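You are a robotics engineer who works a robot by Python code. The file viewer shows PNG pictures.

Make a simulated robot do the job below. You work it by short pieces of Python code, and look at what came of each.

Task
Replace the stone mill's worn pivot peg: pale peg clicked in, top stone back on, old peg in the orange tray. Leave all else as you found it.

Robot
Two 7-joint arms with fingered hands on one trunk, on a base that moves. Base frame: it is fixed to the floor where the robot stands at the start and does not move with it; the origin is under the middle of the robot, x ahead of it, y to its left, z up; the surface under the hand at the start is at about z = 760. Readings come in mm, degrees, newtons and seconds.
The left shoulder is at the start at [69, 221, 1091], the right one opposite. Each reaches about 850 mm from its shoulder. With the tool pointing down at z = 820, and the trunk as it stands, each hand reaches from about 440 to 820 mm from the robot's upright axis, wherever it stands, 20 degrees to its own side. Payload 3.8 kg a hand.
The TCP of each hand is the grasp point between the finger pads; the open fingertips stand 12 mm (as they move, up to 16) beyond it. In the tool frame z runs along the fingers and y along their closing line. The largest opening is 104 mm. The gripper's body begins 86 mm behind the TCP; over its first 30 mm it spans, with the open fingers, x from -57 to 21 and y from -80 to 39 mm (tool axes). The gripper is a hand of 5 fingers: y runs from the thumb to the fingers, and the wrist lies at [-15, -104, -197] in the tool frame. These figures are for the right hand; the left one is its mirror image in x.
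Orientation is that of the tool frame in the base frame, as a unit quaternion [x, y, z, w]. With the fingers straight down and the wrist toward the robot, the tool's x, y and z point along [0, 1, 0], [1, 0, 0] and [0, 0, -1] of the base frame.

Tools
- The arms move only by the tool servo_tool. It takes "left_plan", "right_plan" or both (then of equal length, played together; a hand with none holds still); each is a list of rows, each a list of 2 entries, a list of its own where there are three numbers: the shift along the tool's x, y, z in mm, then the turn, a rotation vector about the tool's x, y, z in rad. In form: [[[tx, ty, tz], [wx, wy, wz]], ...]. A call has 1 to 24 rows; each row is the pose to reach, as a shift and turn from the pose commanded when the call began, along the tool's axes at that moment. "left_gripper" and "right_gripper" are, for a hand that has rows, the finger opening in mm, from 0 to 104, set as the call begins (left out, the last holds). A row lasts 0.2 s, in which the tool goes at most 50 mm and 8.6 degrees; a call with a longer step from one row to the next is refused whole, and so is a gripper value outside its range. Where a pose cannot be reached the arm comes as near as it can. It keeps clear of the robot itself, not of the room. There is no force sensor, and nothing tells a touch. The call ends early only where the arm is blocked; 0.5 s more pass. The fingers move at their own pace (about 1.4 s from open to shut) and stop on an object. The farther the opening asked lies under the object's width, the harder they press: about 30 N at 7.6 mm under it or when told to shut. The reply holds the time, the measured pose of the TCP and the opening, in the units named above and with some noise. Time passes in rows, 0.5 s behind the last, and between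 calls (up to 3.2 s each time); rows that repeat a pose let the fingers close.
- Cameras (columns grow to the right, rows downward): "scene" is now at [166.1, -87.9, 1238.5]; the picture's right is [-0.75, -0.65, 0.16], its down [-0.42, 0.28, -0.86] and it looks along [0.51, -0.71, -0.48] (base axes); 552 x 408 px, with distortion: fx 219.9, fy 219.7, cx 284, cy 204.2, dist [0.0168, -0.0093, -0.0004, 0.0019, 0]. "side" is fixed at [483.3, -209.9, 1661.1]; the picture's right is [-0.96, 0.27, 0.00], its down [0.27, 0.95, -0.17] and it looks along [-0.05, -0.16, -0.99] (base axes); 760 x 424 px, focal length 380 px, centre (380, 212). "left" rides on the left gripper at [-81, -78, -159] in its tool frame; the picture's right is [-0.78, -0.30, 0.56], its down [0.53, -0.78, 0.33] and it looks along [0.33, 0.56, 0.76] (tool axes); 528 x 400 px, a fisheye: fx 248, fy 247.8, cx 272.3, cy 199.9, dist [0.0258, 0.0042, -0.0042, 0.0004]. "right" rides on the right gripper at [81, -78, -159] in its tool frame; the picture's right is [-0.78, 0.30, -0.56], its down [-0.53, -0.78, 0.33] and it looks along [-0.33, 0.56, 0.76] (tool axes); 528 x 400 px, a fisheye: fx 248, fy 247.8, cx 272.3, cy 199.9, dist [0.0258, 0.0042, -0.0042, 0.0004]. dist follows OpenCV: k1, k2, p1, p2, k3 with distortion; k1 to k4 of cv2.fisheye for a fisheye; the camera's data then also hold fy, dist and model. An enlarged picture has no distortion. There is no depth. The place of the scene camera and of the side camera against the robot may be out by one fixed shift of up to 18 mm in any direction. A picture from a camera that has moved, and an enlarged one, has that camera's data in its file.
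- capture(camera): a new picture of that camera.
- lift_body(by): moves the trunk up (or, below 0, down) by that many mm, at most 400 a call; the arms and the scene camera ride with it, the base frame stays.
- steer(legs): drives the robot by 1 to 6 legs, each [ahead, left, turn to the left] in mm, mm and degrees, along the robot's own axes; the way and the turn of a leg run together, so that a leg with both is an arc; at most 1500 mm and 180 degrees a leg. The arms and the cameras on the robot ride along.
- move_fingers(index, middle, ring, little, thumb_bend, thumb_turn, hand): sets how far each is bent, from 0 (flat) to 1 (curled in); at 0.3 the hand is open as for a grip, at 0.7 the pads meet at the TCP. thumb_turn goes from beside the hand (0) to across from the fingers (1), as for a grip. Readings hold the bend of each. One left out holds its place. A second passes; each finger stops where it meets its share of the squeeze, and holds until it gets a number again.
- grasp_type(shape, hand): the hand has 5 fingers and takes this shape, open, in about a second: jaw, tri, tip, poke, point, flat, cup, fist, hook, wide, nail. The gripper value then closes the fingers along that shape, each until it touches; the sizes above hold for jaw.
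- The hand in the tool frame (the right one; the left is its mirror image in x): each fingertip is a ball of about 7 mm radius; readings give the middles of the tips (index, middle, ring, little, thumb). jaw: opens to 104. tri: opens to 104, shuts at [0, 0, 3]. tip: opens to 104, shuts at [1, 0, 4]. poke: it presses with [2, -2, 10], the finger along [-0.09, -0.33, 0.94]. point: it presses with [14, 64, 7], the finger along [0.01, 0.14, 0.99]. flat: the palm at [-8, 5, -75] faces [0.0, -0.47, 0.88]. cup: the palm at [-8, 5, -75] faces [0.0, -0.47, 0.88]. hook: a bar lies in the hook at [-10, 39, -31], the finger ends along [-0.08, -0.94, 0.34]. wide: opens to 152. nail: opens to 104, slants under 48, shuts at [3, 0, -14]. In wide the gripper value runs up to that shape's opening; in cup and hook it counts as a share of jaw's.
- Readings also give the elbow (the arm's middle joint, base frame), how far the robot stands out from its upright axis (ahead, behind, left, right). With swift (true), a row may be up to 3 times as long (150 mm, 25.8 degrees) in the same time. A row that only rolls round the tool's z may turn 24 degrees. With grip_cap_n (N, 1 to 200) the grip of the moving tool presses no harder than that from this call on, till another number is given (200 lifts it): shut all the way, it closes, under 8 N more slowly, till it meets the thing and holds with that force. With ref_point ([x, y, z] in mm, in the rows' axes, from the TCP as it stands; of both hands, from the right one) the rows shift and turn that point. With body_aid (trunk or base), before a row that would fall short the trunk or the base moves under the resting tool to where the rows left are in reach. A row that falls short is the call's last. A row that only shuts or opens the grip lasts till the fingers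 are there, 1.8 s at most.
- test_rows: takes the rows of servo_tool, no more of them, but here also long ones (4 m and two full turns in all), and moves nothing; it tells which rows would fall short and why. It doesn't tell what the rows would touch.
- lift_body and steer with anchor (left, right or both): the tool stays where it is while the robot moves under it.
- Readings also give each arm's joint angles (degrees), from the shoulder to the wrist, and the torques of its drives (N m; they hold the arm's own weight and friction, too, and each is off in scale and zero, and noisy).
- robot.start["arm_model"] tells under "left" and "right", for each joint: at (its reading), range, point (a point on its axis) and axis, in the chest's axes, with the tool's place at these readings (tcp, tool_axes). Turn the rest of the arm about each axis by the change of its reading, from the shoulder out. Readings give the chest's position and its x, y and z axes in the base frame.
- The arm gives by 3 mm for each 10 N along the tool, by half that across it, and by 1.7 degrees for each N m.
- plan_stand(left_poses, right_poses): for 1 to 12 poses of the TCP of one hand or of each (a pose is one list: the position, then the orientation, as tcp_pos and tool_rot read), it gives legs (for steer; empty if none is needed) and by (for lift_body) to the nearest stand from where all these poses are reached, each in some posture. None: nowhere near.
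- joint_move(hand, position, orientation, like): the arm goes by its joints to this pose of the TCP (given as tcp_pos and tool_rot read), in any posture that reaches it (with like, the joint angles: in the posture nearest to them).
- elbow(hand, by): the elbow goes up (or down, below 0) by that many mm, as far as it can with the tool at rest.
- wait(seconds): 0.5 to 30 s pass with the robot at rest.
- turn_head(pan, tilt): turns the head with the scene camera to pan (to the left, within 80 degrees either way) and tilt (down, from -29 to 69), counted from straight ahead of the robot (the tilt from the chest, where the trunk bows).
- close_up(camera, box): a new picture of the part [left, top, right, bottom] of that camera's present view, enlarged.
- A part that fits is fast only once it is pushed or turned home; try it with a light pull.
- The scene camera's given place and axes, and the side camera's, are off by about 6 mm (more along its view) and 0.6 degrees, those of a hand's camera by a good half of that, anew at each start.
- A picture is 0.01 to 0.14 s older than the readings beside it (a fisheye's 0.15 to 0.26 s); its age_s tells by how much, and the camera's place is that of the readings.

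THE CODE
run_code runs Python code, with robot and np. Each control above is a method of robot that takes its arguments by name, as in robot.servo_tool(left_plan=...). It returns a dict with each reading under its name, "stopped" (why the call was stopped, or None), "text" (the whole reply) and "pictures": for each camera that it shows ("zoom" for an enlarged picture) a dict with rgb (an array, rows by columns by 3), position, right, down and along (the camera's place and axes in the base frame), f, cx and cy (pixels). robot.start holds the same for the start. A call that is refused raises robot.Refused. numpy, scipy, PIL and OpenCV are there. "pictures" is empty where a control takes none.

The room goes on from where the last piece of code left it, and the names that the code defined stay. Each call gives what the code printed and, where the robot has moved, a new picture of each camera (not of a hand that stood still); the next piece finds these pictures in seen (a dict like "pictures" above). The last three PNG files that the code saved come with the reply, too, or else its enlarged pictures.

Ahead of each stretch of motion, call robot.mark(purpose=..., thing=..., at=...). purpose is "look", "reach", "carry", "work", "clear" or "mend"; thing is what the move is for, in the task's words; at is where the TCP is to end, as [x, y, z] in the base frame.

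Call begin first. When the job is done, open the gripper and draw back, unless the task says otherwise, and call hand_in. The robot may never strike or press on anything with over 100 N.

Request:
begin()

```text
The code runs in /workdir/runs/start0.
time_s: 0.0
left_tcp_pos: [495.8, -40.5, 1036.8]
left_tool_rot: [0.708, 0.707, -0.001, 0.0]
left_finger_gap: 103.8
left_shape: jaw
left_bend: [0.3, 0.3, 0.3, 0.3, 0.3, 0.97]
left_fingertips: [[-5.6, 57.3, 2.9], [10.6, 59.3, 4.7], [28.2, 59.8, -0.6], [42.5, 57.0, -18.7], [0.0, -59.5, 1.4]]
left_joint angles: [92.4, 10.8, -56.9, 103.8, 46.0, -115.2, 68.8]
left_joint torques: [14.84, -2.0, 5.51, 0.37, -0.66, 0.45, -0.02]
left_elbow: [358.8, 251.8, 1061.9]
right_tcp_pos: [334.5, -493.4, 1006.5]
right_tool_rot: [0.707, 0.708, 0.0, 0.0]
right_finger_gap: 103.4
right_shape: jaw
right_bend: [0.3, 0.3, 0.3, 0.3, 0.3, 0.97]
right_fingertips: [[6.1, 58.0, 3.7], [-10.7, 58.5, 3.2], [-28.5, 59.4, -0.2], [-43.1, 56.4, -19.4], [-0.4, -59.4, 2.8]]
right_joint angles: [-4.6, 52.9, 67.7, 123.2, 76.2, -108.0, -1.8]
right_joint torques: [2.67, 12.66, 5.0, 1.53, -0.22, 0.8, 0.07]
right_elbow: [34.2, -471.9, 938.3]
trunk travel left (down, up): [-175.0, 281.0]
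robot x, y, heading: [-3.2, -2.9, 0.1]
stands out: [571.0, 320.0, 316.0, 557.0]
chest position: [29.7, -1.1, 1100.3]
chest axes: [[0.9785, 0.0, -0.2061], [0.0, 1.0, 0.0001], [0.2061, -0.0001, 0.9785]]
head pan, tilt: [-49.7, 21.6]
at 0 s; pictures: scene, right, left, side
```

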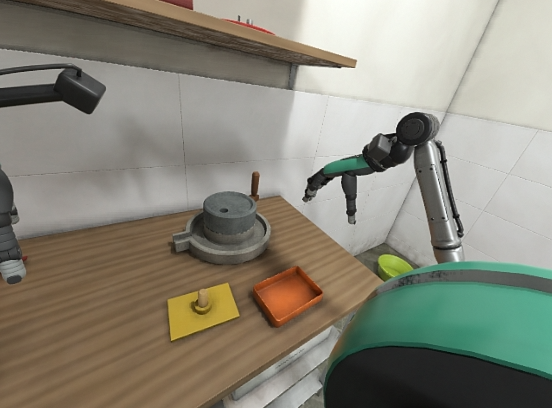

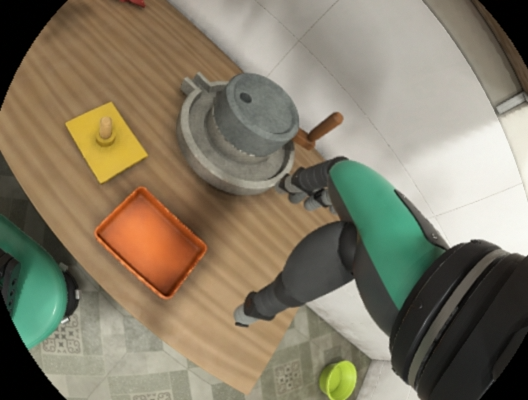

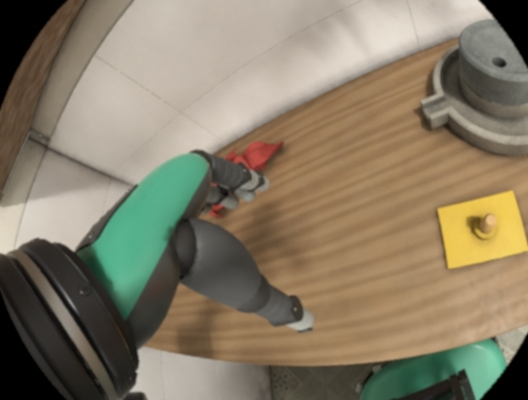

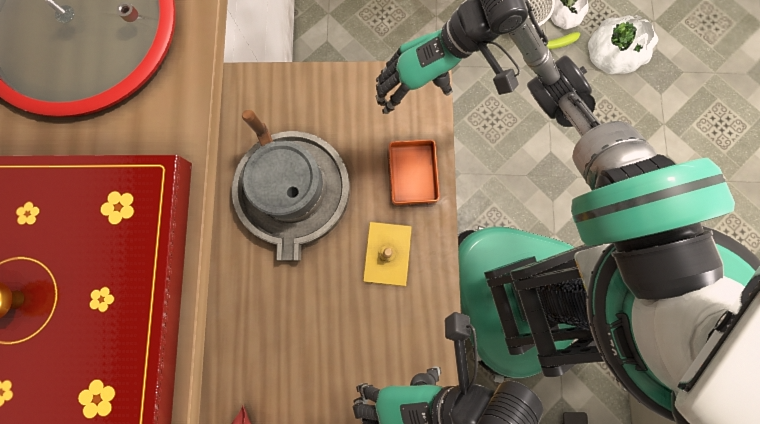

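```python
import numpy as np, json
from PIL import Image
print(robot.start.keys())
print(json.dumps(robot.start['arm_model'],default=lambda o:np.array(o).tolist()))
for k,v in robot.start['pictures'].items():
    print(k,{a:b for a,b in v.items() if a!='rgb'})
Z={}
def zoom(cam,box,name):
    r=robot.close_up(camera=cam,box=box)
    p=r['pictures']['zoom']; Z[name]=p
    Image.fromarray(p['rgb']).save(name+'.png')
    print(name,p['rgb'].shape,{a:b for a,b in p.items() if a!='rgb'})
    return p
zoom('side',[215,95,375,275],'side_mill')
zoom('scene',[160,160,290,275],'scene_mill')
zoom('right',[170,55,350,205],'right_mill')
```

```text
dict_keys(['stopped', 'text', 'time_s', 'left_tcp_pos', 'left_tool_rot', 'left_finger_gap', 'left_shape', 'left_bend', 'left_fingertips', 'left_joint angles', 'left_joint torques', 'left_elbow', 'right_tcp_pos', 'right_tool_rot', 'right_finger_gap', 'right_shape', 'right_bend', 'right_fingertips', 'right_joint angles', 'right_joint torques', 'right_elbow', 'trunk travel left (down, up)', 'robot x, y, heading', 'stands out', 'chest position', 'chest axes', 'head pan, tilt', 'pictures', 'arm_model'])
{"left": {"at": [92.41, 10.77, -56.89, 103.77, 45.97, -115.17, 68.76], "range": [[-66.0, 170.0], [-23.0, 147.0], [-147.0, 147.0], [2.0, 144.0], [-164.0, 164.0], [-115.0, 115.0], [-172.0, 172.0]], "point": [[39.7, 152.2, 0.2], [39.7, 221.2, 0.2], [125.7, 237.6, 3.8], [330.3, 251.4, 28.7], [348.5, 162.5, 89.0], [325.2, -25.7, 206.5], [366.6, -25.7, 170.3]], "axis": [[0.0, -1.0, 0.0001], [-0.0423, 0.0001, 0.9991], [-0.9815, -0.1868, -0.0416], [0.1374, -0.5367, -0.8325], [0.1043, 0.8437, -0.5266], [-0.6128, -0.3626, -0.7022], [-0.7533, -0.0004, 0.6576]], "slides": [false, false, false, false, false, false, false], "tcp": [468.0, -40.6, 35.0], "tool_axes":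 [[-0.0006, 1.0, 0.0], [0.9786, 0.0006, 0.2059], [0.2059, 0.0001, -0.9786]]}, "right": {"at": [-4.58, 52.92, 67.72, 123.19, 76.21, -108.03, -1.82], "range": [[-66.0, 170.0], [-23.0, 147.0], [-147.0, 147.0], [2.0, 144.0], [-164.0, 164.0], [-115.0, 115.0], [-172.0, 172.0]], "point": [[39.7, -151.9, 0.2], [39.7, -221.0, 0.2], [35.5, -290.9, -52.4], [38.6, -470.5, -154.4], [85.6, -502.4, -61.3], [172.9, -509.1, 143.8], [214.4, -509.1, 107.6]], "axis": [[0.0, -1.0, 0.0001], [-0.9968, 0.0, 0.0797], [-0.0481, -0.7979, -0.6009], [-0.8983, -0.2285, 0.3752], [0.3918, -0.0301, 0.9196], [-0.021, -0.9995, -0.0238], [0.7534, -0.0002, -0.6576]], "slides": [false, false, false, false, false, false, false], "tcp": [315.8, -494.2, -27.7], "tool_axes": [[0.0001, 1.0, -0.0001], [0.9786, -0.0001, 0.206], [0.206, -0.0001, -0.9786]]}}
scene {'position': array([ 166.1,  -87.9, 1238.5]), 'right': array([-0.7463, -0.6469,  0.1571]), 'down': array([-0.4243,  0.2804, -0.861 ]), 'along': array([ 0.5129, -0.7092, -0.4837]), 'f': 219.9, 'cx': 284.0, 'cy': 204.2, 'fy': 219.7, 'dist': array([ 0.0168, -0.0093, -0.0004,  0.0019,  0.    ]), 'model': 'radial', 'age_s': 0.033}
right {'position': array([ 255.4, -412.9, 1165.9]), 'right': array([ 0.2965, -0.7762,  0.5565]), 'down': array([-0.7767, -0.535 , -0.3325]), 'along': array([ 0.5557, -0.3337, -0.7615]), 'f': 248.0, 'cx': 272.3, 'cy': 199.9, 'fy': 247.8, 'dist': array([ 0.0258,  0.0042, -0.0042,  0.0004]), 'model': 'fisheye', 'age_s': 0.231}
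left {'position': array([ 419. , -121.5, 1195.8]), 'right': array([-0.2968, -0.7754, -0.5574]), 'down': array([-0.7772,  0.5353, -0.3309]), 'along': array([ 0.5549,  0.335 , -0.7615]), 'f': 248.0, 'cx': 272.3, 'cy': 199.9, 'fy': 247.8, 'dist': array([ 0.0258,  0.0042, -0.0042,  0.0004]), 'model': 'fisheye', 'age_s': 0.236}
side {'position': array([ 483.3, -209.9, 1661.1]), 'right': array([-0.9628,  0.2704,  0.    ]), 'down': array([ 0.2666,  0.9492, -0.1671]), 'along': array([-0.0452, -0.1609, -0.9859]), 'f': 379.8, 'cx': 380.0, 'cy': 212.0, 'age_s': 0.033}
side_mill (424, 760, 3) {'position': array([ 483.3, -209.9, 1661.1]), 'right': array([-0.9628,  0.2704,  0.    ]), 'down': array([ 0.2666,  0.9492, -0.1671]), 'along': array([-0.0452, -0.1609, -0.9859]), 'f': 894.6, 'cx': 580.2, 'cy': 275.6, 'age_s': 0.033}
scene_mill (411, 552, 3) {'position': array([ 166.1,  -87.9, 1238.5]), 'right': array([-0.7463, -0.6469,  0.1571]), 'down': array([-0.4243,  0.2804, -0.861 ]), 'along': array([ 0.5129, -0.7092, -0.4837]), 'f': 785.8, 'cx': 486.4, 'cy': 157.9, 'age_s': 0.033}
right_mill (528, 528, 3) {'position': array([ 255.4, -412.9, 1165.9]), 'right': array([ 0.2965, -0.7762,  0.5565]), 'down': array([-0.7767, -0.535 , -0.3325]), 'along': array([ 0.5557, -0.3337, -0.7615]), 'f': 617.4, 'cx': 303.4, 'cy': 472.0, 'age_s': 0.231}
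at 0 s; pictures: side_mill.png, scene_mill.png, right_mill.png
```

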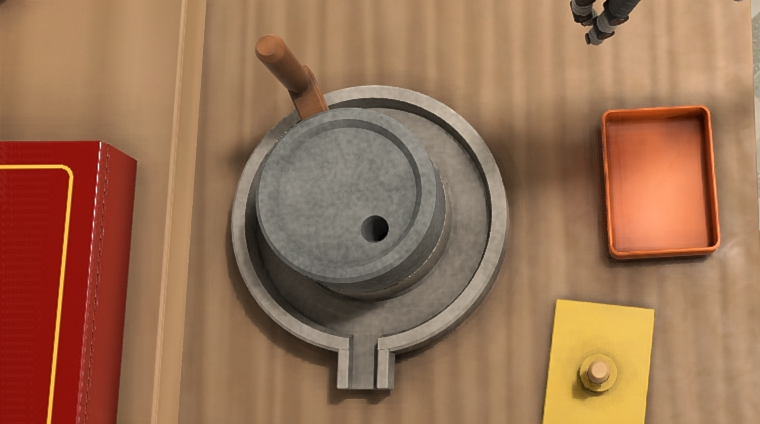

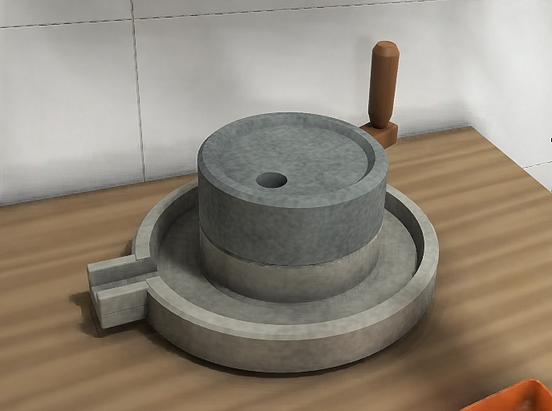

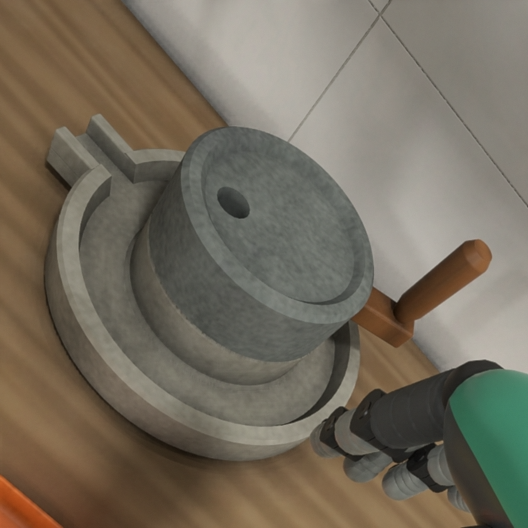

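```python
zoom('scene',[180,275,225,325],'scene_peg')
zoom('right',[80,105,135,160],'right_peg')
zoom('left',[455,195,515,255],'left_peg')
```

```text
scene_peg (411, 552, 3) {'position': array([ 166.1,  -87.9, 1238.5]), 'right': array([-0.7463, -0.6469,  0.1571]), 'down': array([-0.4243,  0.2804, -0.861 ]), 'along': array([ 0.5129, -0.7092, -0.4837]), 'f': 1813.7, 'cx': 947.5, 'cy': -583.6, 'age_s': 0.033}
right_peg (528, 528, 3) {'position': array([ 255.4, -412.9, 1165.9]), 'right': array([ 0.2965, -0.7762,  0.5565]), 'down': array([-0.7767, -0.535 , -0.3325]), 'along': array([ 0.5557, -0.3337, -0.7615]), 'f': 1320.7, 'cx': 1343.1, 'cy': 714.2, 'age_s': 0.231}
left_peg (528, 528, 3) {'position': array([ 419. , -121.5, 1195.8]), 'right': array([-0.2968, -0.7754, -0.5574]), 'down': array([-0.7772,  0.5353, -0.3309]), 'along': array([ 0.5549,  0.335 , -0.7615]), 'f': 940.1, 'cx': -835.4, 'cy': 122.4, 'age_s': 0.236}
at 0 s; pictures: scene_peg.png, right_peg.png, left_peg.png
```

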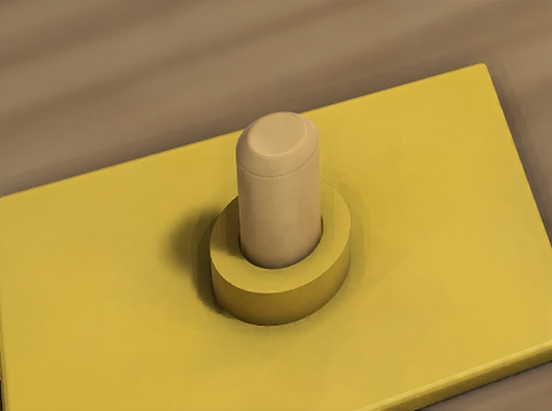

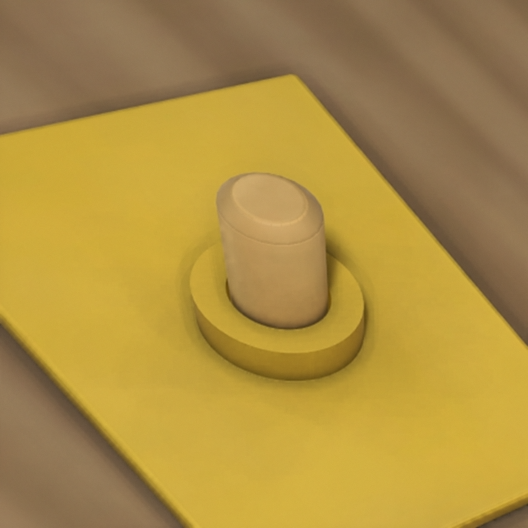

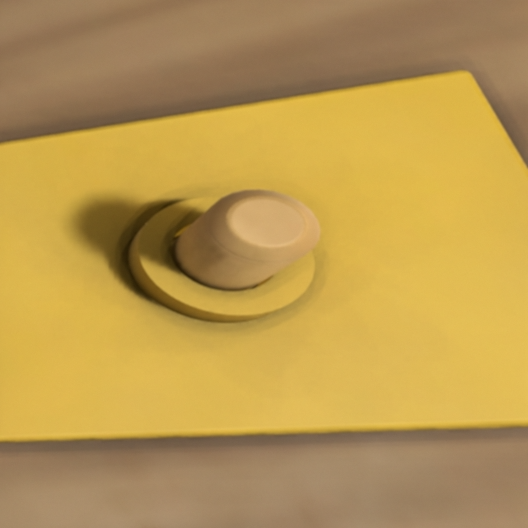

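```python
zoom('side',[355,215,425,295],'side_peg')
zoom('left',[400,0,528,170],'left_mill')
zoom('scene',[140,140,400,360],'scene_all')
```

```text
side_peg (424, 760, 3) {'position': array([ 483.3, -209.9, 1661.1]), 'right': array([-0.9628,  0.2704,  0.    ]), 'down': array([ 0.2666,  0.9492, -0.1671]), 'along': array([-0.0452, -0.1609, -0.9859]), 'f': 2012.8, 'cx': 327.0, 'cy': -15.9, 'age_s': 0.033}
left_mill (528, 528, 3) {'position': array([ 419. , -121.5, 1195.8]), 'right': array([-0.2968, -0.7754, -0.5574]), 'down': array([-0.7772,  0.5353, -0.3309]), 'along': array([ 0.5549,  0.335 , -0.7615]), 'f': 262.4, 'cx': -34.9, 'cy': 562.5, 'age_s': 0.236}
scene_all (411, 552, 3) {'position': array([ 166.1,  -87.9, 1238.5]), 'right': array([-0.7463, -0.6469,  0.1571]), 'down': array([-0.4243,  0.2804, -0.861 ]), 'along': array([ 0.5129, -0.7092, -0.4837]), 'f': 411.4, 'cx': 302.7, 'cy': 120.0, 'age_s': 0.033}
at 0 s; pictures: side_peg.png, left_mill.png, scene_all.png
```

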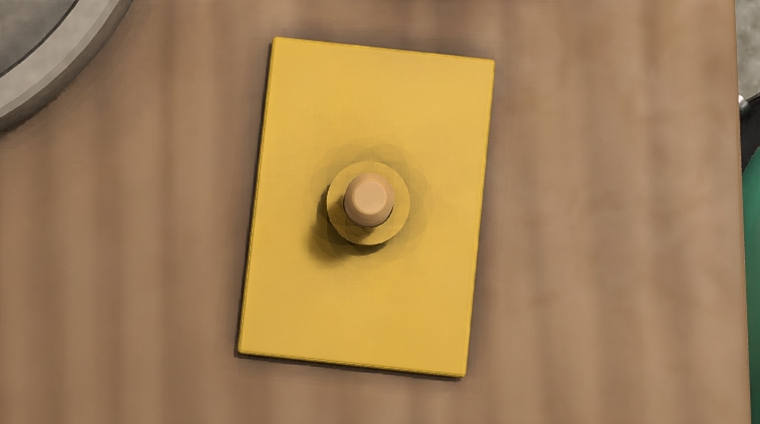

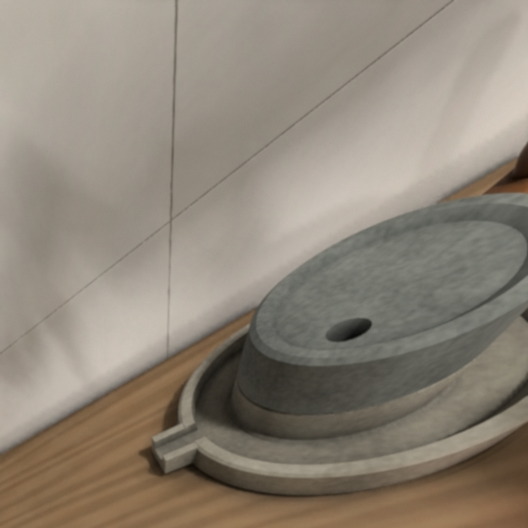

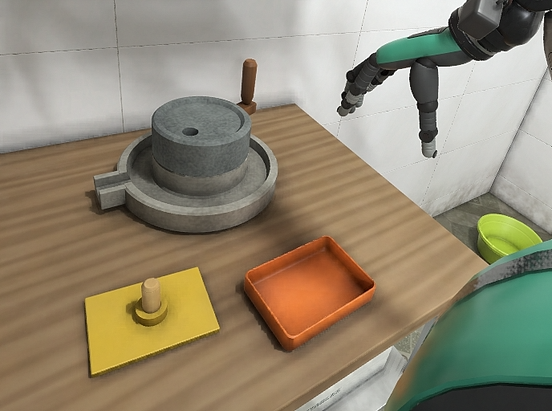

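```python
import cv2
from scipy.spatial.transform import Rotation as Rot
from scipy.optimize import least_squares
np.set_printoptions(precision=1,suppress=True)
def camR(p):
    M=np.array([p['right'],p['down'],p['along']],float).T
    u,s,vt=np.linalg.svd(M); return u@vt
def ray(p,uv):
    u,v=uv
    m=p.get('model')
    if m in('fisheye','radial'):
        K=np.array([[p['f'],0,p['cx']],[0,p.get('fy',p['f']),p['cy']],[0,0,1.]])
        pt=np.array([[[u,v]]],float)
        q=(cv2.fisheye.undistortPoints(pt,K,np.array(p['dist'],float)) if m=='fisheye' else cv2.undistortPoints(pt,K,np.array(p['dist'],float)))[0,0]
        d=np.array([q[0],q[1],1])
    else: d=np.array([(u-p['cx'])/p['f'],(v-p['cy'])/p['f'],1])
    d=camR(p)@d
    return np.array(p['position'],float),d/np.linalg.norm(d)
def proj(p,X):
    X=np.atleast_2d(np.array(X,float)); c=(X-p['position'])@camR(p)
    m=p.get('model')
    K=np.array([[p['f'],0,p['cx']],[0,p.get('fy',p['f']),p['cy']],[0,0,1.]])
    if m=='fisheye': return cv2.fisheye.projectPoints(c[None],np.zeros(3),np.zeros(3),K,np.array(p['dist'],float))[0][0]
    if m=='radial': return cv2.projectPoints(c,np.zeros(3),np.zeros(3),K,np.array(p['dist'],float))[0][:,0]
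    return np.c_[c[:,0]/c[:,2]*p['f']+p['cx'],c[:,1]/c[:,2]*p['f']+p['cy']]
def tri(obs):
    A=np.zeros((3,3));b=np.zeros(3);rs=[]
    for p,uv in obs:
        p=Z[p] if isinstance(p,str) else p
        o,d=ray(p,uv);M=np.eye(3)-np.outer(d,d);A+=M;b+=M@o;rs.append((o,M))
    X=np.linalg.solve(A,b)
    return X,[round(float(np.linalg.norm(M@(X-o))),1) for o,M in rs]
def onz(p,uv,z):
    p=Z[p] if isinstance(p,str) else p
    o,d=ray(p,uv);return o+d*(z-o[2])/d[2]
S0=robot.start['pictures']
for k in S0: Z[k+'0']=S0[k]
OBS={'pegtop':[('scene_peg',(276,134)),('right_peg',(269,200)),('left_peg',(265,220)),('side_peg',(370,195))],
'hole':[('side_mill',(374.5,228)),('scene_mill',(271.5,180)),('right_mill',(233,202)),('left_mill',(349,329))],
'htop':[('side_mill',(268,46)),('scene_mill',(385,44)),('right_mill',(479,254))],
'matA':[('side_peg',(275,38)),('scene_peg',(484,64)),('left_peg',(469,71)),('right0',(147,154))],
'matB':[('side_peg',(239,352)),('scene_all',(85,298)),('right_peg',(292,74)),('left0',(438,208))],
'matC':[('side_peg',(465,375)),('scene_all',(90,374)),('right0',(66,124)),('left0',(448,267))],
'matD':[('side_peg',(494,60)),('scene_all',(219,328)),('right0',(101,182))],
'tabcorner':[('side0',(452,62)),('right0',(249,394))],
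}
for k,o in OBS.items(): print(k,*tri(o))
```

```text
pegtop [ 451.6 -254.5  827.3] [3.3, 3.1, 1.4, 1.7]
hole [ 610.4 -421.2  890.7] [4.2, 2.4, 5.3, 2.7]
htop [ 649.9 -573.6  961.2] [6.2, 4.2, 5.6]
matA [ 470.6 -334.4  777.3] [2.7, 1.7, 0.5, 2.6]
matB [ 522.  -208.5  773. ] [1.4, 2.5, 3.8, 0.5]
matC [ 432.1 -173.2  771.2] [0.7, 4.6, 4.0, 1.8]
matD [ 381.6 -300.1  778.1] [1.3, 2.7, 1.7]
tabcorner [ 179.6 -652.7  812.1] [4.8, 4.8]
at 0 s; pictures: none, as the robot has not moved
```

```python
zoom('side',[230,100,330,170],'side_handle')
zoom('scene',[235,165,275,215],'scene_handle')
zoom('right',[285,100,350,165],'right_handle')
```

```text
side_handle (424, 760, 3) {'position': array([ 483.3, -209.9, 1661.1]), 'right': array([-1. ,  0.3,  0. ]), 'down': array([ 0.3,  0.9, -0.2]), 'along': array([-0. , -0.2, -1. ]), 'f': 2300.4, 'cx': 985.7, 'cy': 678.4, 'age_s': 0.033}
scene_handle (411, 552, 3) {'position': array([ 166.1,  -87.9, 1238.5]), 'right': array([-0.7, -0.6,  0.2]), 'down': array([-0.4,  0.3, -0.9]), 'along': array([ 0.5, -0.7, -0.5]), 'f': 1804.3, 'cx': 513.8, 'cy': 321.6, 'age_s': 0.033}
right_handle (528, 528, 3) {'position': array([ 255.4, -412.9, 1165.9]), 'right': array([ 0.3, -0.8,  0.6]), 'down': array([-0.8, -0.5, -0.3]), 'along': array([ 0.6, -0.3, -0.8]), 'f': 1779.9, 'cx': -85.6, 'cy': 780.4, 'age_s': 0.231}
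at 0 s; pictures: side_handle.png, scene_handle.png, right_handle.png
```

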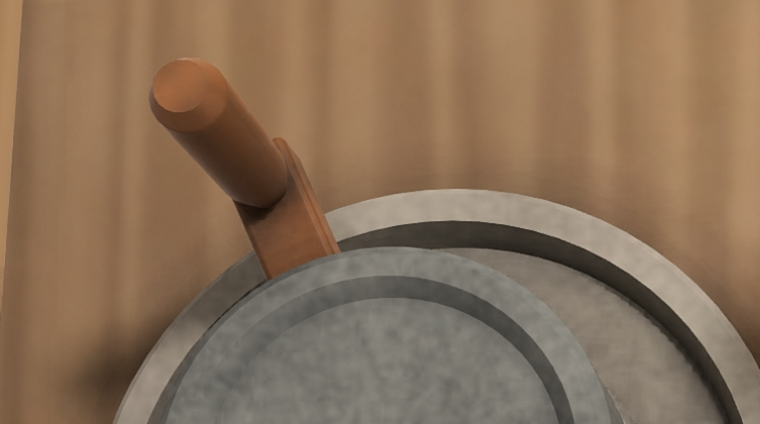

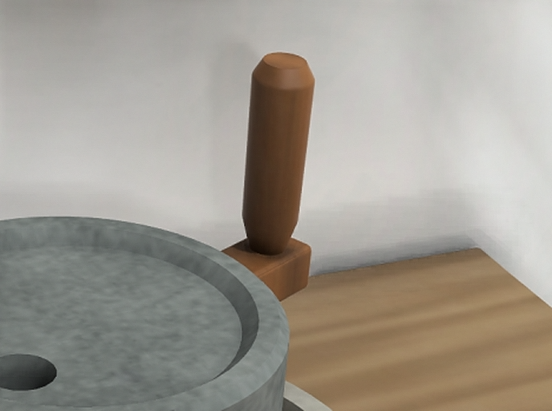

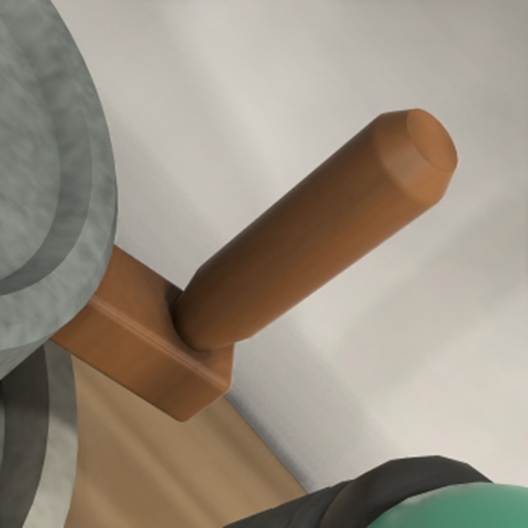

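```python
zoom('side',[370,130,460,215],'side_tray')
zoom('scene',[245,260,330,335],'scene_tray')
zoom('right',[90,180,215,305],'right_tray')
```

```text
side_tray (424, 760, 3) {'position': array([ 483.3, -209.9, 1661.1]), 'right': array([-1. ,  0.3,  0. ]), 'down': array([ 0.3,  0.9, -0.2]), 'along': array([-0. , -0.2, -1. ]), 'f': 1894.4, 'cx': 205.4, 'cy': 409.0, 'age_s': 0.033}
scene_tray (411, 552, 3) {'position': array([ 166.1,  -87.9, 1238.5]), 'right': array([-0.7, -0.6,  0.2]), 'down': array([-0.4,  0.3, -0.9]), 'along': array([ 0.5, -0.7, -0.5]), 'f': 1209.1, 'cx': 257.2, 'cy': -306.7, 'age_s': 0.033}
right_tray (528, 528, 3) {'position': array([ 255.4, -412.9, 1165.9]), 'right': array([ 0.3, -0.8,  0.6]), 'down': array([-0.8, -0.5, -0.3]), 'along': array([ 0.6, -0.3, -0.8]), 'f': 736.0, 'cx': 701.0, 'cy': 97.1, 'age_s': 0.231}
at 0 s; pictures: side_tray.png, scene_tray.png, right_tray.png
```

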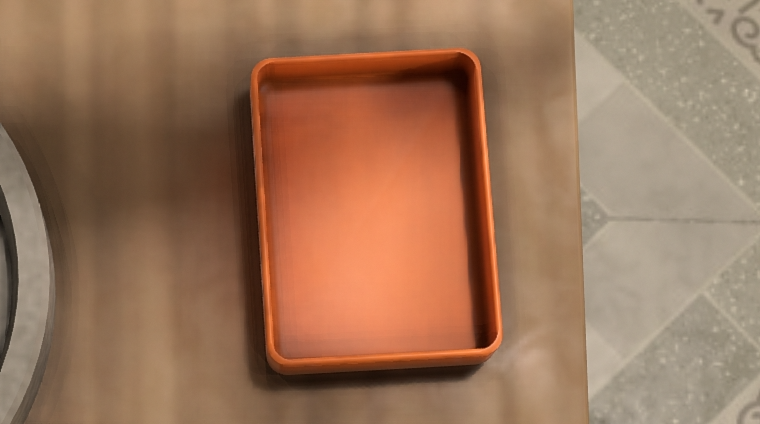

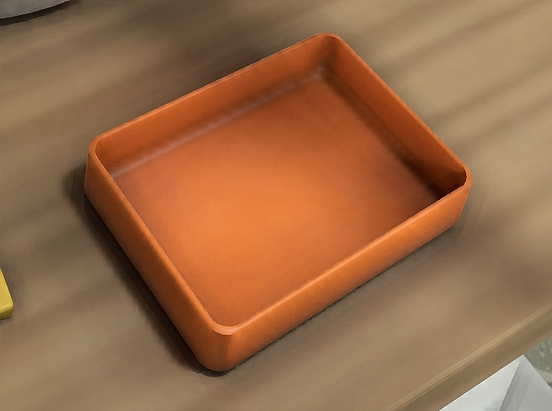

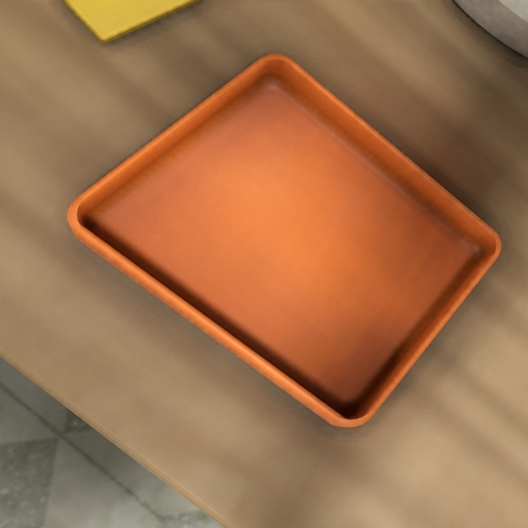

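```python
zoom('scene',[165,225,205,260],'scene_sp')
zoom('right',[175,65,220,110],'right_sp')
zoom('left',[412,85,462,135],'left_sp')
```

```text
scene_sp (411, 552, 3) {'position': array([ 166.1,  -87.9, 1238.5]), 'right': array([-0.7, -0.6,  0.2]), 'down': array([-0.4,  0.3, -0.9]), 'along': array([ 0.5, -0.7, -0.5]), 'f': 2582.0, 'cx': 1438.0, 'cy': -243.9, 'age_s': 0.033}
right_sp (528, 528, 3) {'position': array([ 255.4, -412.9, 1165.9]), 'right': array([ 0.3, -0.8,  0.6]), 'down': array([-0.8, -0.5, -0.3]), 'along': array([ 0.6, -0.3, -0.8]), 'f': 1969.7, 'cx': 933.1, 'cy': 1265.5, 'age_s': 0.231}
left_sp (528, 528, 3) {'position': array([ 419. , -121.5, 1195.8]), 'right': array([-0.3, -0.8, -0.6]), 'down': array([-0.8,  0.5, -0.3]), 'along': array([ 0.6,  0.3, -0.8]), 'f': 1366.0, 'cx': -874.8, 'cy': 892.3, 'age_s': 0.236}
at 0 s; pictures: scene_sp.png, right_sp.png, left_sp.png
```

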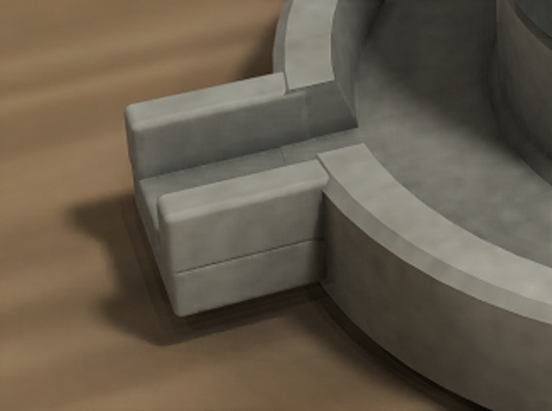

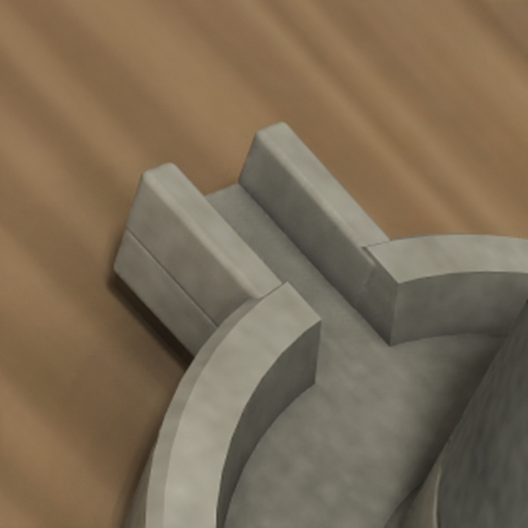

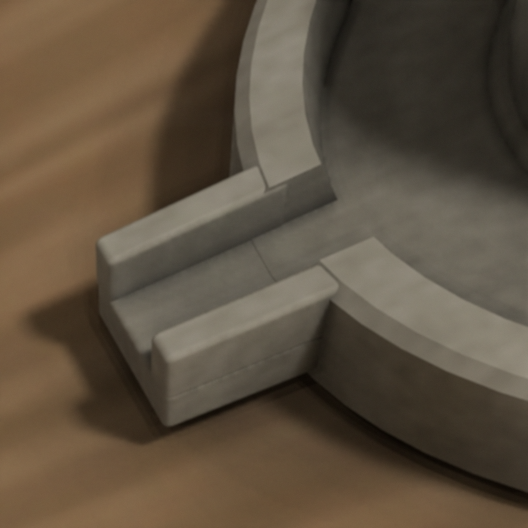

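```python
zoom('side',[255,220,325,270],'side_sp')
zoom('side',[365,50,470,125],'side_rh')
zoom('scene',[290,150,380,230],'scene_rh')
```

```text
side_sp (424, 760, 3) {'position': array([ 483.3, -209.9, 1661.1]), 'right': array([-1. ,  0.3,  0. ]), 'down': array([ 0.3,  0.9, -0.2]), 'along': array([-0. , -0.2, -1. ]), 'f': 3220.5, 'cx': 1143.2, 'cy': -67.8, 'age_s': 0.033}
side_rh (424, 760, 3) {'position': array([ 483.3, -209.9, 1661.1]), 'right': array([-1. ,  0.3,  0. ]), 'down': array([ 0.3,  0.9, -0.2]), 'along': array([-0. , -0.2, -1. ]), 'f': 2147.0, 'cx': 168.0, 'cy': 915.8, 'age_s': 0.033}
scene_rh (411, 552, 3) {'position': array([ 166.1,  -87.9, 1238.5]), 'right': array([-0.7, -0.6,  0.2]), 'down': array([-0.4,  0.3, -0.9]), 'along': array([ 0.5, -0.7, -0.5]), 'f': 1128.4, 'cx': 15.7, 'cy': 278.1, 'age_s': 0.033}
at 0 s; pictures: side_sp.png, side_rh.png, scene_rh.png
```

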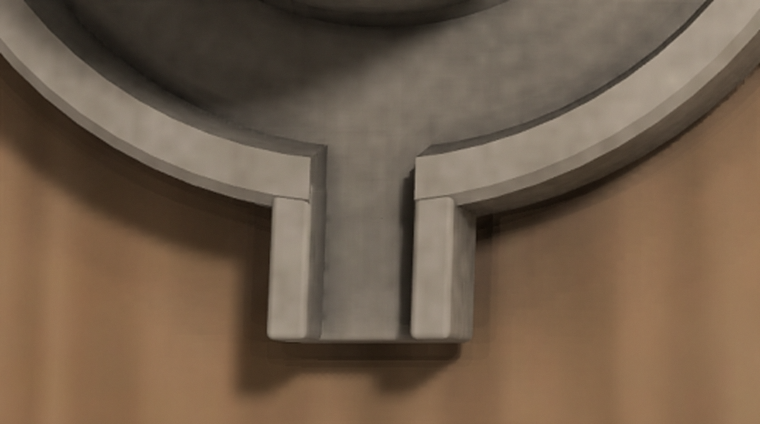

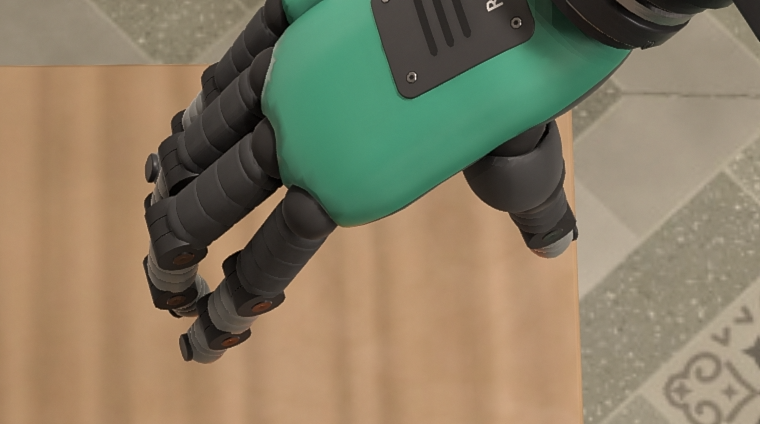

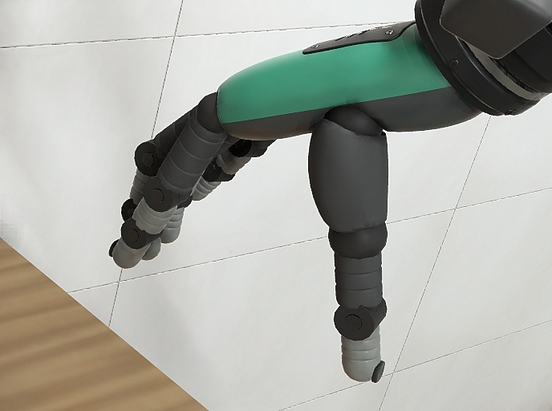

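```python
st=robot.start
def pose(r,h): return np.array(r[h+'_tcp_pos'],float),Rot.from_quat(r[h+'_tool_rot']).as_matrix()
def tips(r,h):
    p,R=pose(r,h); return p+np.array(r[h+'_fingertips'])@R.T
OBS={'pegtop':[('scene_peg',(276,134)),('right_peg',(269,200)),('left_peg',(265,220)),('side_peg',(370,195))],
'hole':[('side_mill',(374.5,228)),('scene_mill',(271.5,180)),('right_mill',(233,202)),('left_mill',(349,329))],
'htop':[('side_handle',(180,86)),('scene_handle',(285,61)),('right_handle',(432,140))],
'matA':[('side_peg',(275,38)),('scene_peg',(484,64)),('left_peg',(469,71))],
'matB':[('side_peg',(239,352)),('scene_all',(85,298)),('right_peg',(292,74))],
'matC':[('side_peg',(465,375)),('scene_all',(90,374))],
'matD':[('side_peg',(494,60)),('scene_tray',(12,305)),('right_tray',(104,39))],
'spA':[('side_sp',(309,156)),('scene_sp',(334,79)),('right_sp',(398,283)),('left_sp',(321,163))],
'spB':[('side_sp',(416,156)),('scene_sp',(364,143)),('right_sp',(321,320)),('left_sp',(374,237))],
'spC':[('side_sp',(327,145)),('scene_sp',(357,127)),('right_sp',(391,345)),('left_sp',(337,200))],
'spD':[('side_sp',(430,335)),('scene_sp',(164,203)),('right_sp',(158,168)),('left_sp',(161,347))],
'spE':[('side_sp',(288,335)),('scene_sp',(131,113)),('right_sp',(272,128)),('left_sp',(104,247))],
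'trA':[('side_tray',(258,64)),('scene_tray',(329,35)),('right_tray',(498,245))],
'trB':[('side_tray',(474,54)),('scene_tray',(469,181)),('right_tray',(351,423))],
'trC':[('side_tray',(495,349)),('scene_tray',(224,331)),('right_tray',(72,216))],
'trD':[('side_tray',(276,360)),('scene_tray',(91,147)),('right_tray',(275,57))],
'tabfar':[('scene_handle',(479,248)),],
}
del OBS['tabfar']
T=tips(st,'right')
FIX=[('scene_rh',(360,364),T[4]),('scene_rh',(126,254),T[0]),('side_rh',(549,238),T[4]),('side_rh',(206,344),T[0])]
cams=['scene','side','right','left']
def camof(n):
    for c in cams:
        if n.startswith(c): return c
def adj(p,d):
    q=dict(p); q['position']=np.array(p['position'])+d[:3]
    R=Rot.from_rotvec(np.radians(d[3:6])).as_matrix()@camR(p)
    q['right'],q['down'],q['along']=R.T; return q
keys=list(OBS)
x0=np.r_[np.zeros(24),np.concatenate([tri(OBS[k])[0] for k in keys])]
def perp(p,uv,X):
    o,d=ray(p,uv); v=X-o; return v-d*(v@d)
def res(x):
    D={c:x[6*i:6*i+6] for i,c in enumerate(cams)}; r=[]
    for c in cams:
        r+=list(D[c][:3]/(8 if c in('scene','side') else 2))+list(D[c][3:]/(0.45 if c in('scene','side') else 0.25))
    for i,k in enumerate(keys):
        for n,uv in OBS[k]: r+=list(perp(adj(Z[n],D[camof(n)]),uv,x[24+3*i:27+3*i])/0.6)
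    for n,uv,X in FIX: r+=list(perp(adj(Z[n],D[camof(n)]),uv,X)/1.5)
    return np.array(r)
sol=least_squares(res,x0)
np.set_printoptions(precision=2,suppress=True)
D0={c:sol.x[6*i:6*i+6] for i,c in enumerate(cams)}
print(D0,sol.cost)
A={n:adj(Z[n],D0[camof(n)]) for n in Z}
for k in keys: print(k,*tri([(A[n],uv) for n,uv in OBS[k]]))
for n,uv,X in FIX: print(n,perp(A[n],uv,X))
```

```text
{'scene': array([-11.03,   7.54,  -1.34,  -0.03,  -0.46,   0.04]), 'side': array([-4.82,  1.64, -7.34,  0.27, -0.29,  0.48]), 'right': array([-1.05,  0.76,  3.24,  0.18,  0.02, -0.18]), 'left': array([ 1.34,  0.44, -4.98,  0.32,  0.12,  0.1 ])} 26.759488454752233
pegtop [ 451.89 -250.14  822.9 ] [0.3, 0.2, 0.2, 0.6]
hole [ 610.79 -417.47  887.82] [0.6, 0.7, 0.5, 0.7]
htop [ 648.27 -569.76  963.05] [0.2, 0.2, 0.1]
matA [ 471.71 -331.68  769.19] [0.6, 0.1, 0.5]
matB [ 522.34 -203.24  769.07] [0.3, 0.4, 0.2]
matC [ 431.27 -167.46  769.94] [0.7, 0.7]
matD [ 381.54 -296.62  768.21] [0.4, 0.2, 0.5]
spA [ 672.9  -342.65  806.9 ] [0.2, 0.1, 0.2, 0.1]
spB [ 645.75 -335.41  806.65] [0.1, 0.1, 0.1, 0.1]
spC [ 671.51 -347.24  790.22] [0.1, 0.2, 0.5, 0.3]
spD [ 653.05 -288.91  806.19] [0.0, 0.5, 0.2, 0.4]
spE [ 689.33 -298.85  806.4 ] [0.5, 0.2, 0.4, 0.8]
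trA [ 376.79 -499.02  790.05] [0.4, 0.5, 0.2]
trB [ 276.54 -476.25  790.65] [0.7, 0.3, 0.4]
trC [ 306.7  -338.83  788.95] [1.4, 0.9, 0.6]
trD [ 406.53 -359.63  789.55] [0.6, 0.4, 0.3]
scene_rh [-0.3   0.14 -0.41]
scene_rh [ 0.18  0.63 -0.92]
side_rh [-0.54 -0.41  0.35]
side_rh [ 0.25  0.63 -0.3 ]
at 0 s; pictures: none, as the robot has not moved
```

```python
def zoom(cam,box,name,D=None,show=True):
    r=robot.close_up(camera=cam,box=[int(b) for b in box])
    p=r['pictures']['zoom']; Z[name]=p
    A[name]=adj(p,D0[cam]) if cam in('side','scene') else p
    if show: Image.fromarray(p['rgb']).save(name+'.png')
    return p
zoom('side',[235,135,335,228],'side_st',show=False)
zoom('scene',[195,183,267,252],'scene_st',show=False)
p=zoom('right',[200,65,310,175],'right_st',show=False);A['right_st']=adj(p,D0['right'])
def grid(name,scale=2,step=50):
    im=cv2.resize(Z[name]['rgb'],None,fx=scale,fy=scale,interpolation=cv2.INTER_CUBIC).copy()
    return im
for n in['side_st','scene_st','right_st']: Image.fromarray(grid(n)).save(n+'.png')
```

```text
at 0 s; pictures: side_st.png, scene_st.png, right_st.png
```

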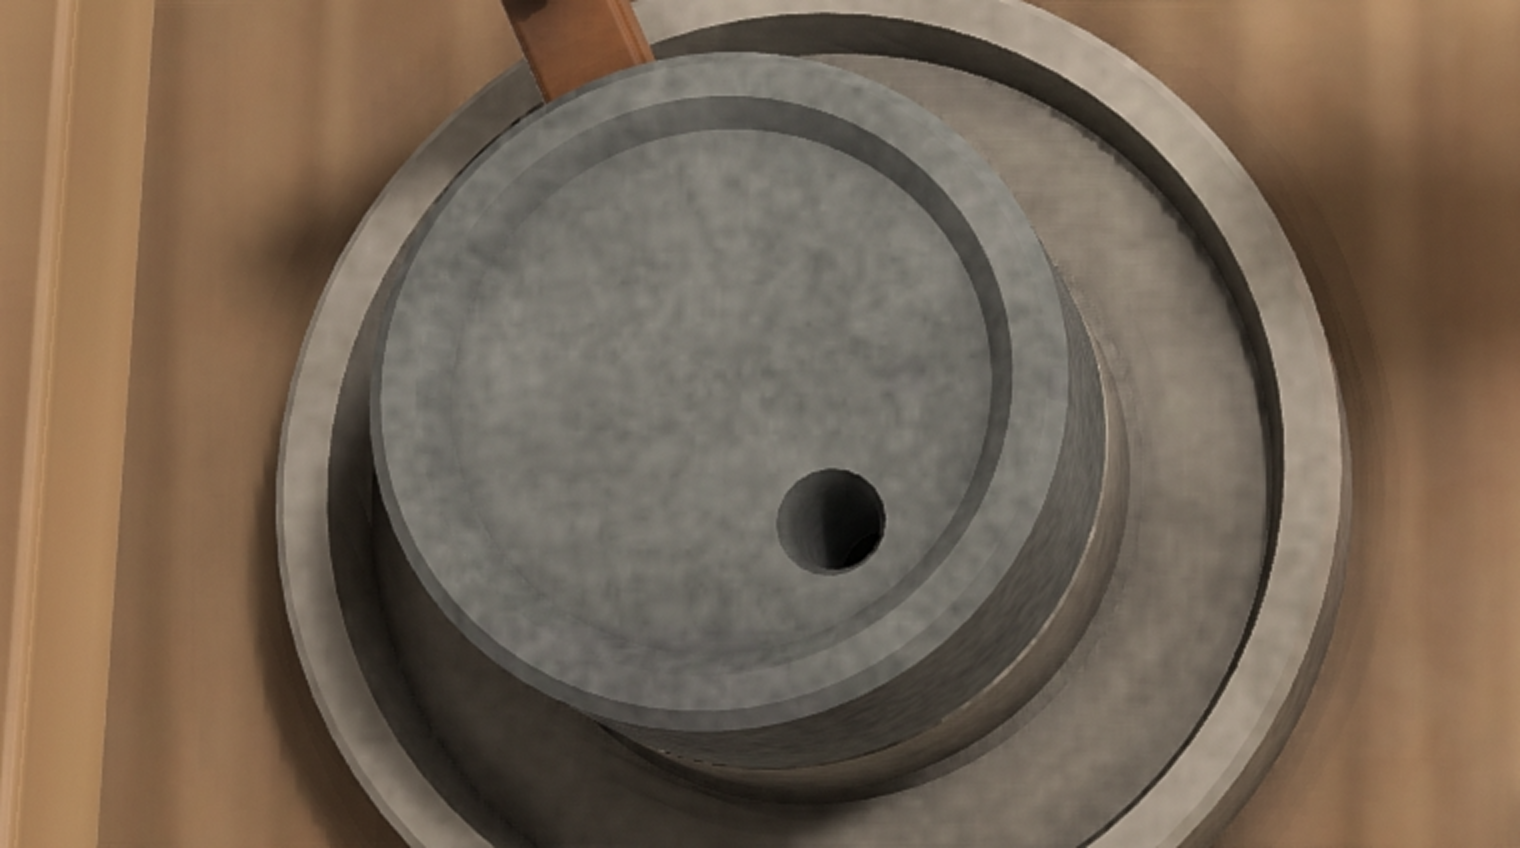

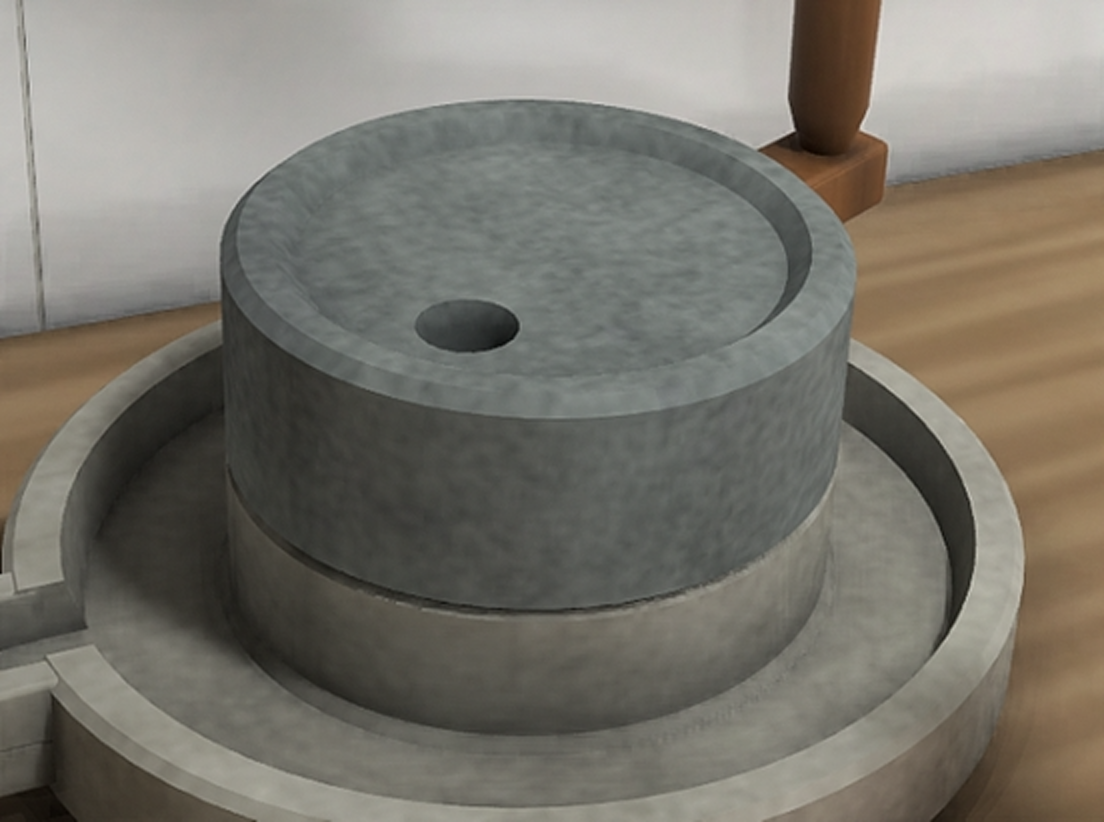

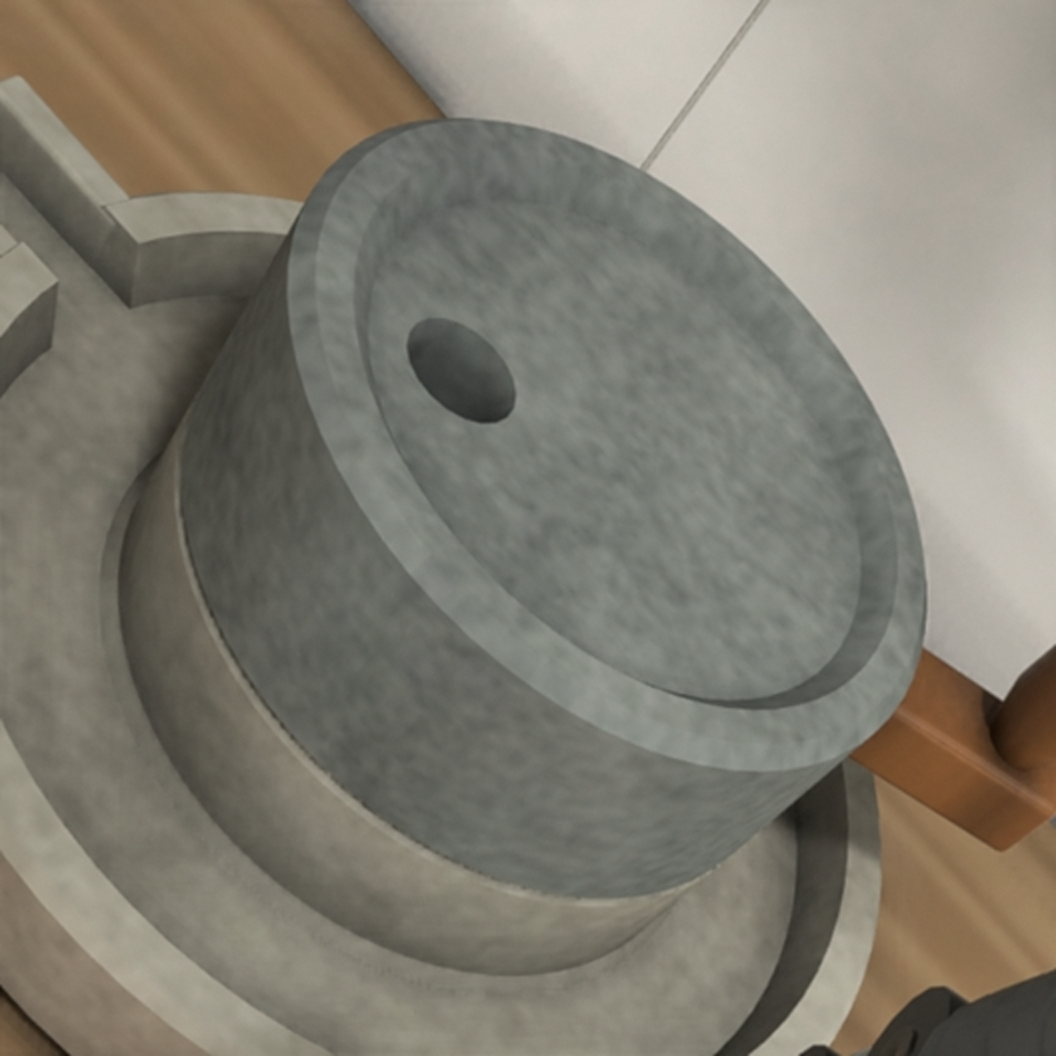

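```python
def fitc(obs,c0,s=2):
    def r(x):
        out=[]
        for n,pts in obs.items():
            for uv in pts:
                P=onz(A[n],((uv[0]+.5)/s-.5,(uv[1]+.5)/s-.5),x[2]); out.append(np.hypot(*(P[:2]-x[:2]))-x[3])
        return out
    so=least_squares(r,c0); return so.x,np.abs(so.fun).max()
print('outer chamfer bottom',fitc({'side_st':[(371,400),(720,731),(500,668),(900,690)],
 'scene_st':[(222,280),(300,371),(420,410),(560,419),(700,402),(800,358),(850,300)],
 'right_st':[(288,290),(312,410),(400,562),(520,680),(650,752),(770,772),(860,745)]},[630,-450,890,80]))
print('rim inner top',fitc({'side_st':[(720,96),(1012,370),(900,150),(975,250)],
 'scene_st':[(812,250),(760,180)],'right_st':[(750,710),(850,675),(897,570),(355,290)]},[630,-450,890,70]))
print('dish floor',fitc({'side_st':[(730,129),(992,380),(880,175),(457,380)],
 'scene_st':[(787,255),(750,197),(520,143)],'right_st':[(860,570),(820,670),(740,699),(480,198),(370,300)]},[630,-450,885,60]))
print('stone bottom',fitc({'side_st':[(1106,440),(780,768),(1040,632)],
 'scene_st':[(300,553),(420,598),(560,608),(700,585),(800,527)],
 'right_st':[(183,500),(240,665),(350,797),(480,872),(620,897)]},[630,-450,830,80]))
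print('hole',fitc({'side_st':[(777,521),(886,521),(832,468),(832,575)],
 'scene_st':[(415,326),(519,326),(467,299),(467,352)],'right_st':[(408,350),(516,390),(440,318),(490,423)]},[610,-417,887,12]))
print('basin inner top',fitc({'side_st':[(328,500),(1284,450),(830,13),(1180,750)],
 'scene_st':[(62,530),(976,540),(560,808)],'right_st':[(220,231),(847,850)]},[630,-450,806,120]))
print('basin outer',fitc({'side_st':[(277,500),(1351,470)],
 'scene_st':[(3,550),(1025,560)],'right_st':[(220,193),(881,870)]},[630,-450,806,120]))
print('lower stone foot',fitc({'side_st':[(1129,450),(810,803)],
 'scene_st':[(560,736),(330,695),(780,665)],'right_st':[(118,590),(230,840),(510,974)]},[630,-450,796,80]))
# handle
for nm,o in {'hbase':[('side_handle',(256,180)),('scene_handle',(269,245)),('right_handle',(205,320))],
 'armcorner':[('side_handle',(285,139)),('scene_handle',(309,247)),('right_handle',(231,386))]}.items():
    print(nm,tri([(A[n],uv) for n,uv in o]))
for n,pts in {'side0':[(452,62),(222,62),(200,420),(463,340),(456,200)]}.items():
    for uv in pts: print(uv,onz(A[n],uv,761))
print(onz(A['scene_handle'],(479,248),761),onz(A['scene0'],(22,238),761),onz(A['right0'],(249,394),761))
print('shelf',tri([(A['scene0'],(356,61)),(A['side0'],(226,0))]))
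```

```text
outer chamfer bottom (array([ 628.98, -453.85,  888.13,   79.56]), np.float64(2.4651944653171824))
rim inner top (array([ 629.09, -454.73,  891.93,   67.37]), np.float64(1.006328100188739))
dish floor (array([ 627.26, -454.34,  888.24,   61.17]), np.float64(1.6538840205511391))
stone bottom (array([ 628.49, -454.21,  833.11,   79.61]), np.float64(0.8176878265520315))
hole (array([ 611.2 , -417.4 ,  887.32,   12.36]), np.float64(0.28239263975788553))
basin inner top (array([ 628.21, -454.26,  806.54,  120.08]), np.float64(0.9364798477859608))
basin outer (array([ 626.91, -453.81,  803.87,  134.59]), np.float64(0.6994873437368199))
lower stone foot (array([ 630.32, -454.79,  793.79,   81.77]), np.float64(2.212614090272183))
hbase (array([ 650.25, -571.79,  878.79]), [0.2, 1.6, 1.4])
armcorner (array([ 637.55, -585.17,  878.35]), [0.7, 0.5, 1.1])
(452, 62) [ 165.04 -675.    761.  ]
(222, 62) [ 730.34 -830.03  761.  ]
(200, 420) [944.6   -8.34 761.  ]
(463, 340) [339.4  -18.45 761.  ]
(456, 200) [ 260.21 -330.25  761.  ]
[ 739.79 -834.89  761.  ] [962.05 -16.2  761.  ] [ 169.7  -681.17  761.  ]
shelf (array([ 493.8 , -581.41, 1286.09]), [82.0, 82.0])
at 0 s; pictures: none, as the robot has not moved
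```

```python
zoom('side',[430,170,700,424],'side_base')
zoom('scene',[180,280,400,408],'scene_under')
zoom('right',[0,190,160,400],'right_base')
# shelf
o=A['side0']['position']; a=onz(A['side0'],(226,0),761); b=onz(A['side0'],(200,420),761)
n=np.cross(a-o,b-o); n/=np.linalg.norm(n)
for uv in[(356,61),(355,68),(200,25),(120,8)]:
    oo,d=ray(A['scene0'],uv); t=((o-oo)@n)/(d@n); print(uv,oo+t*d)
for z in (150,250,350):
    print(z,[onz(A['side0'],uv,z)[:2] for uv in[(462,250),(490,227),(560,240),(480,365),(520,378)]])
```

```text
(356, 61) [ 491.16 -758.1  1316.52]
(355, 68) [ 494.89 -770.92 1301.25]
(200, 25) [ 604.26 -351.84 1301.52]
(120, 8) [ 636.42 -238.57 1296.  ]
150 [array([ 146.97, -215.39]), array([  12.44, -273.41]), array([-238.64, -151.33]), array([209.33, 214.48]), array([ 79.1 , 297.66])]
250 [array([ 169.01, -214.92]), array([  43.43, -269.08]), array([-190.95, -155.12]), array([227.23, 186.37]), array([105.66, 264.02])]
350 [array([ 191.06, -214.44]), array([  74.42, -264.74]), array([-143.26, -158.9 ]), array([245.12, 158.25]), array([132.22, 230.37])]
at 0 s; pictures: side_base.png, scene_under.png, right_base.png
```

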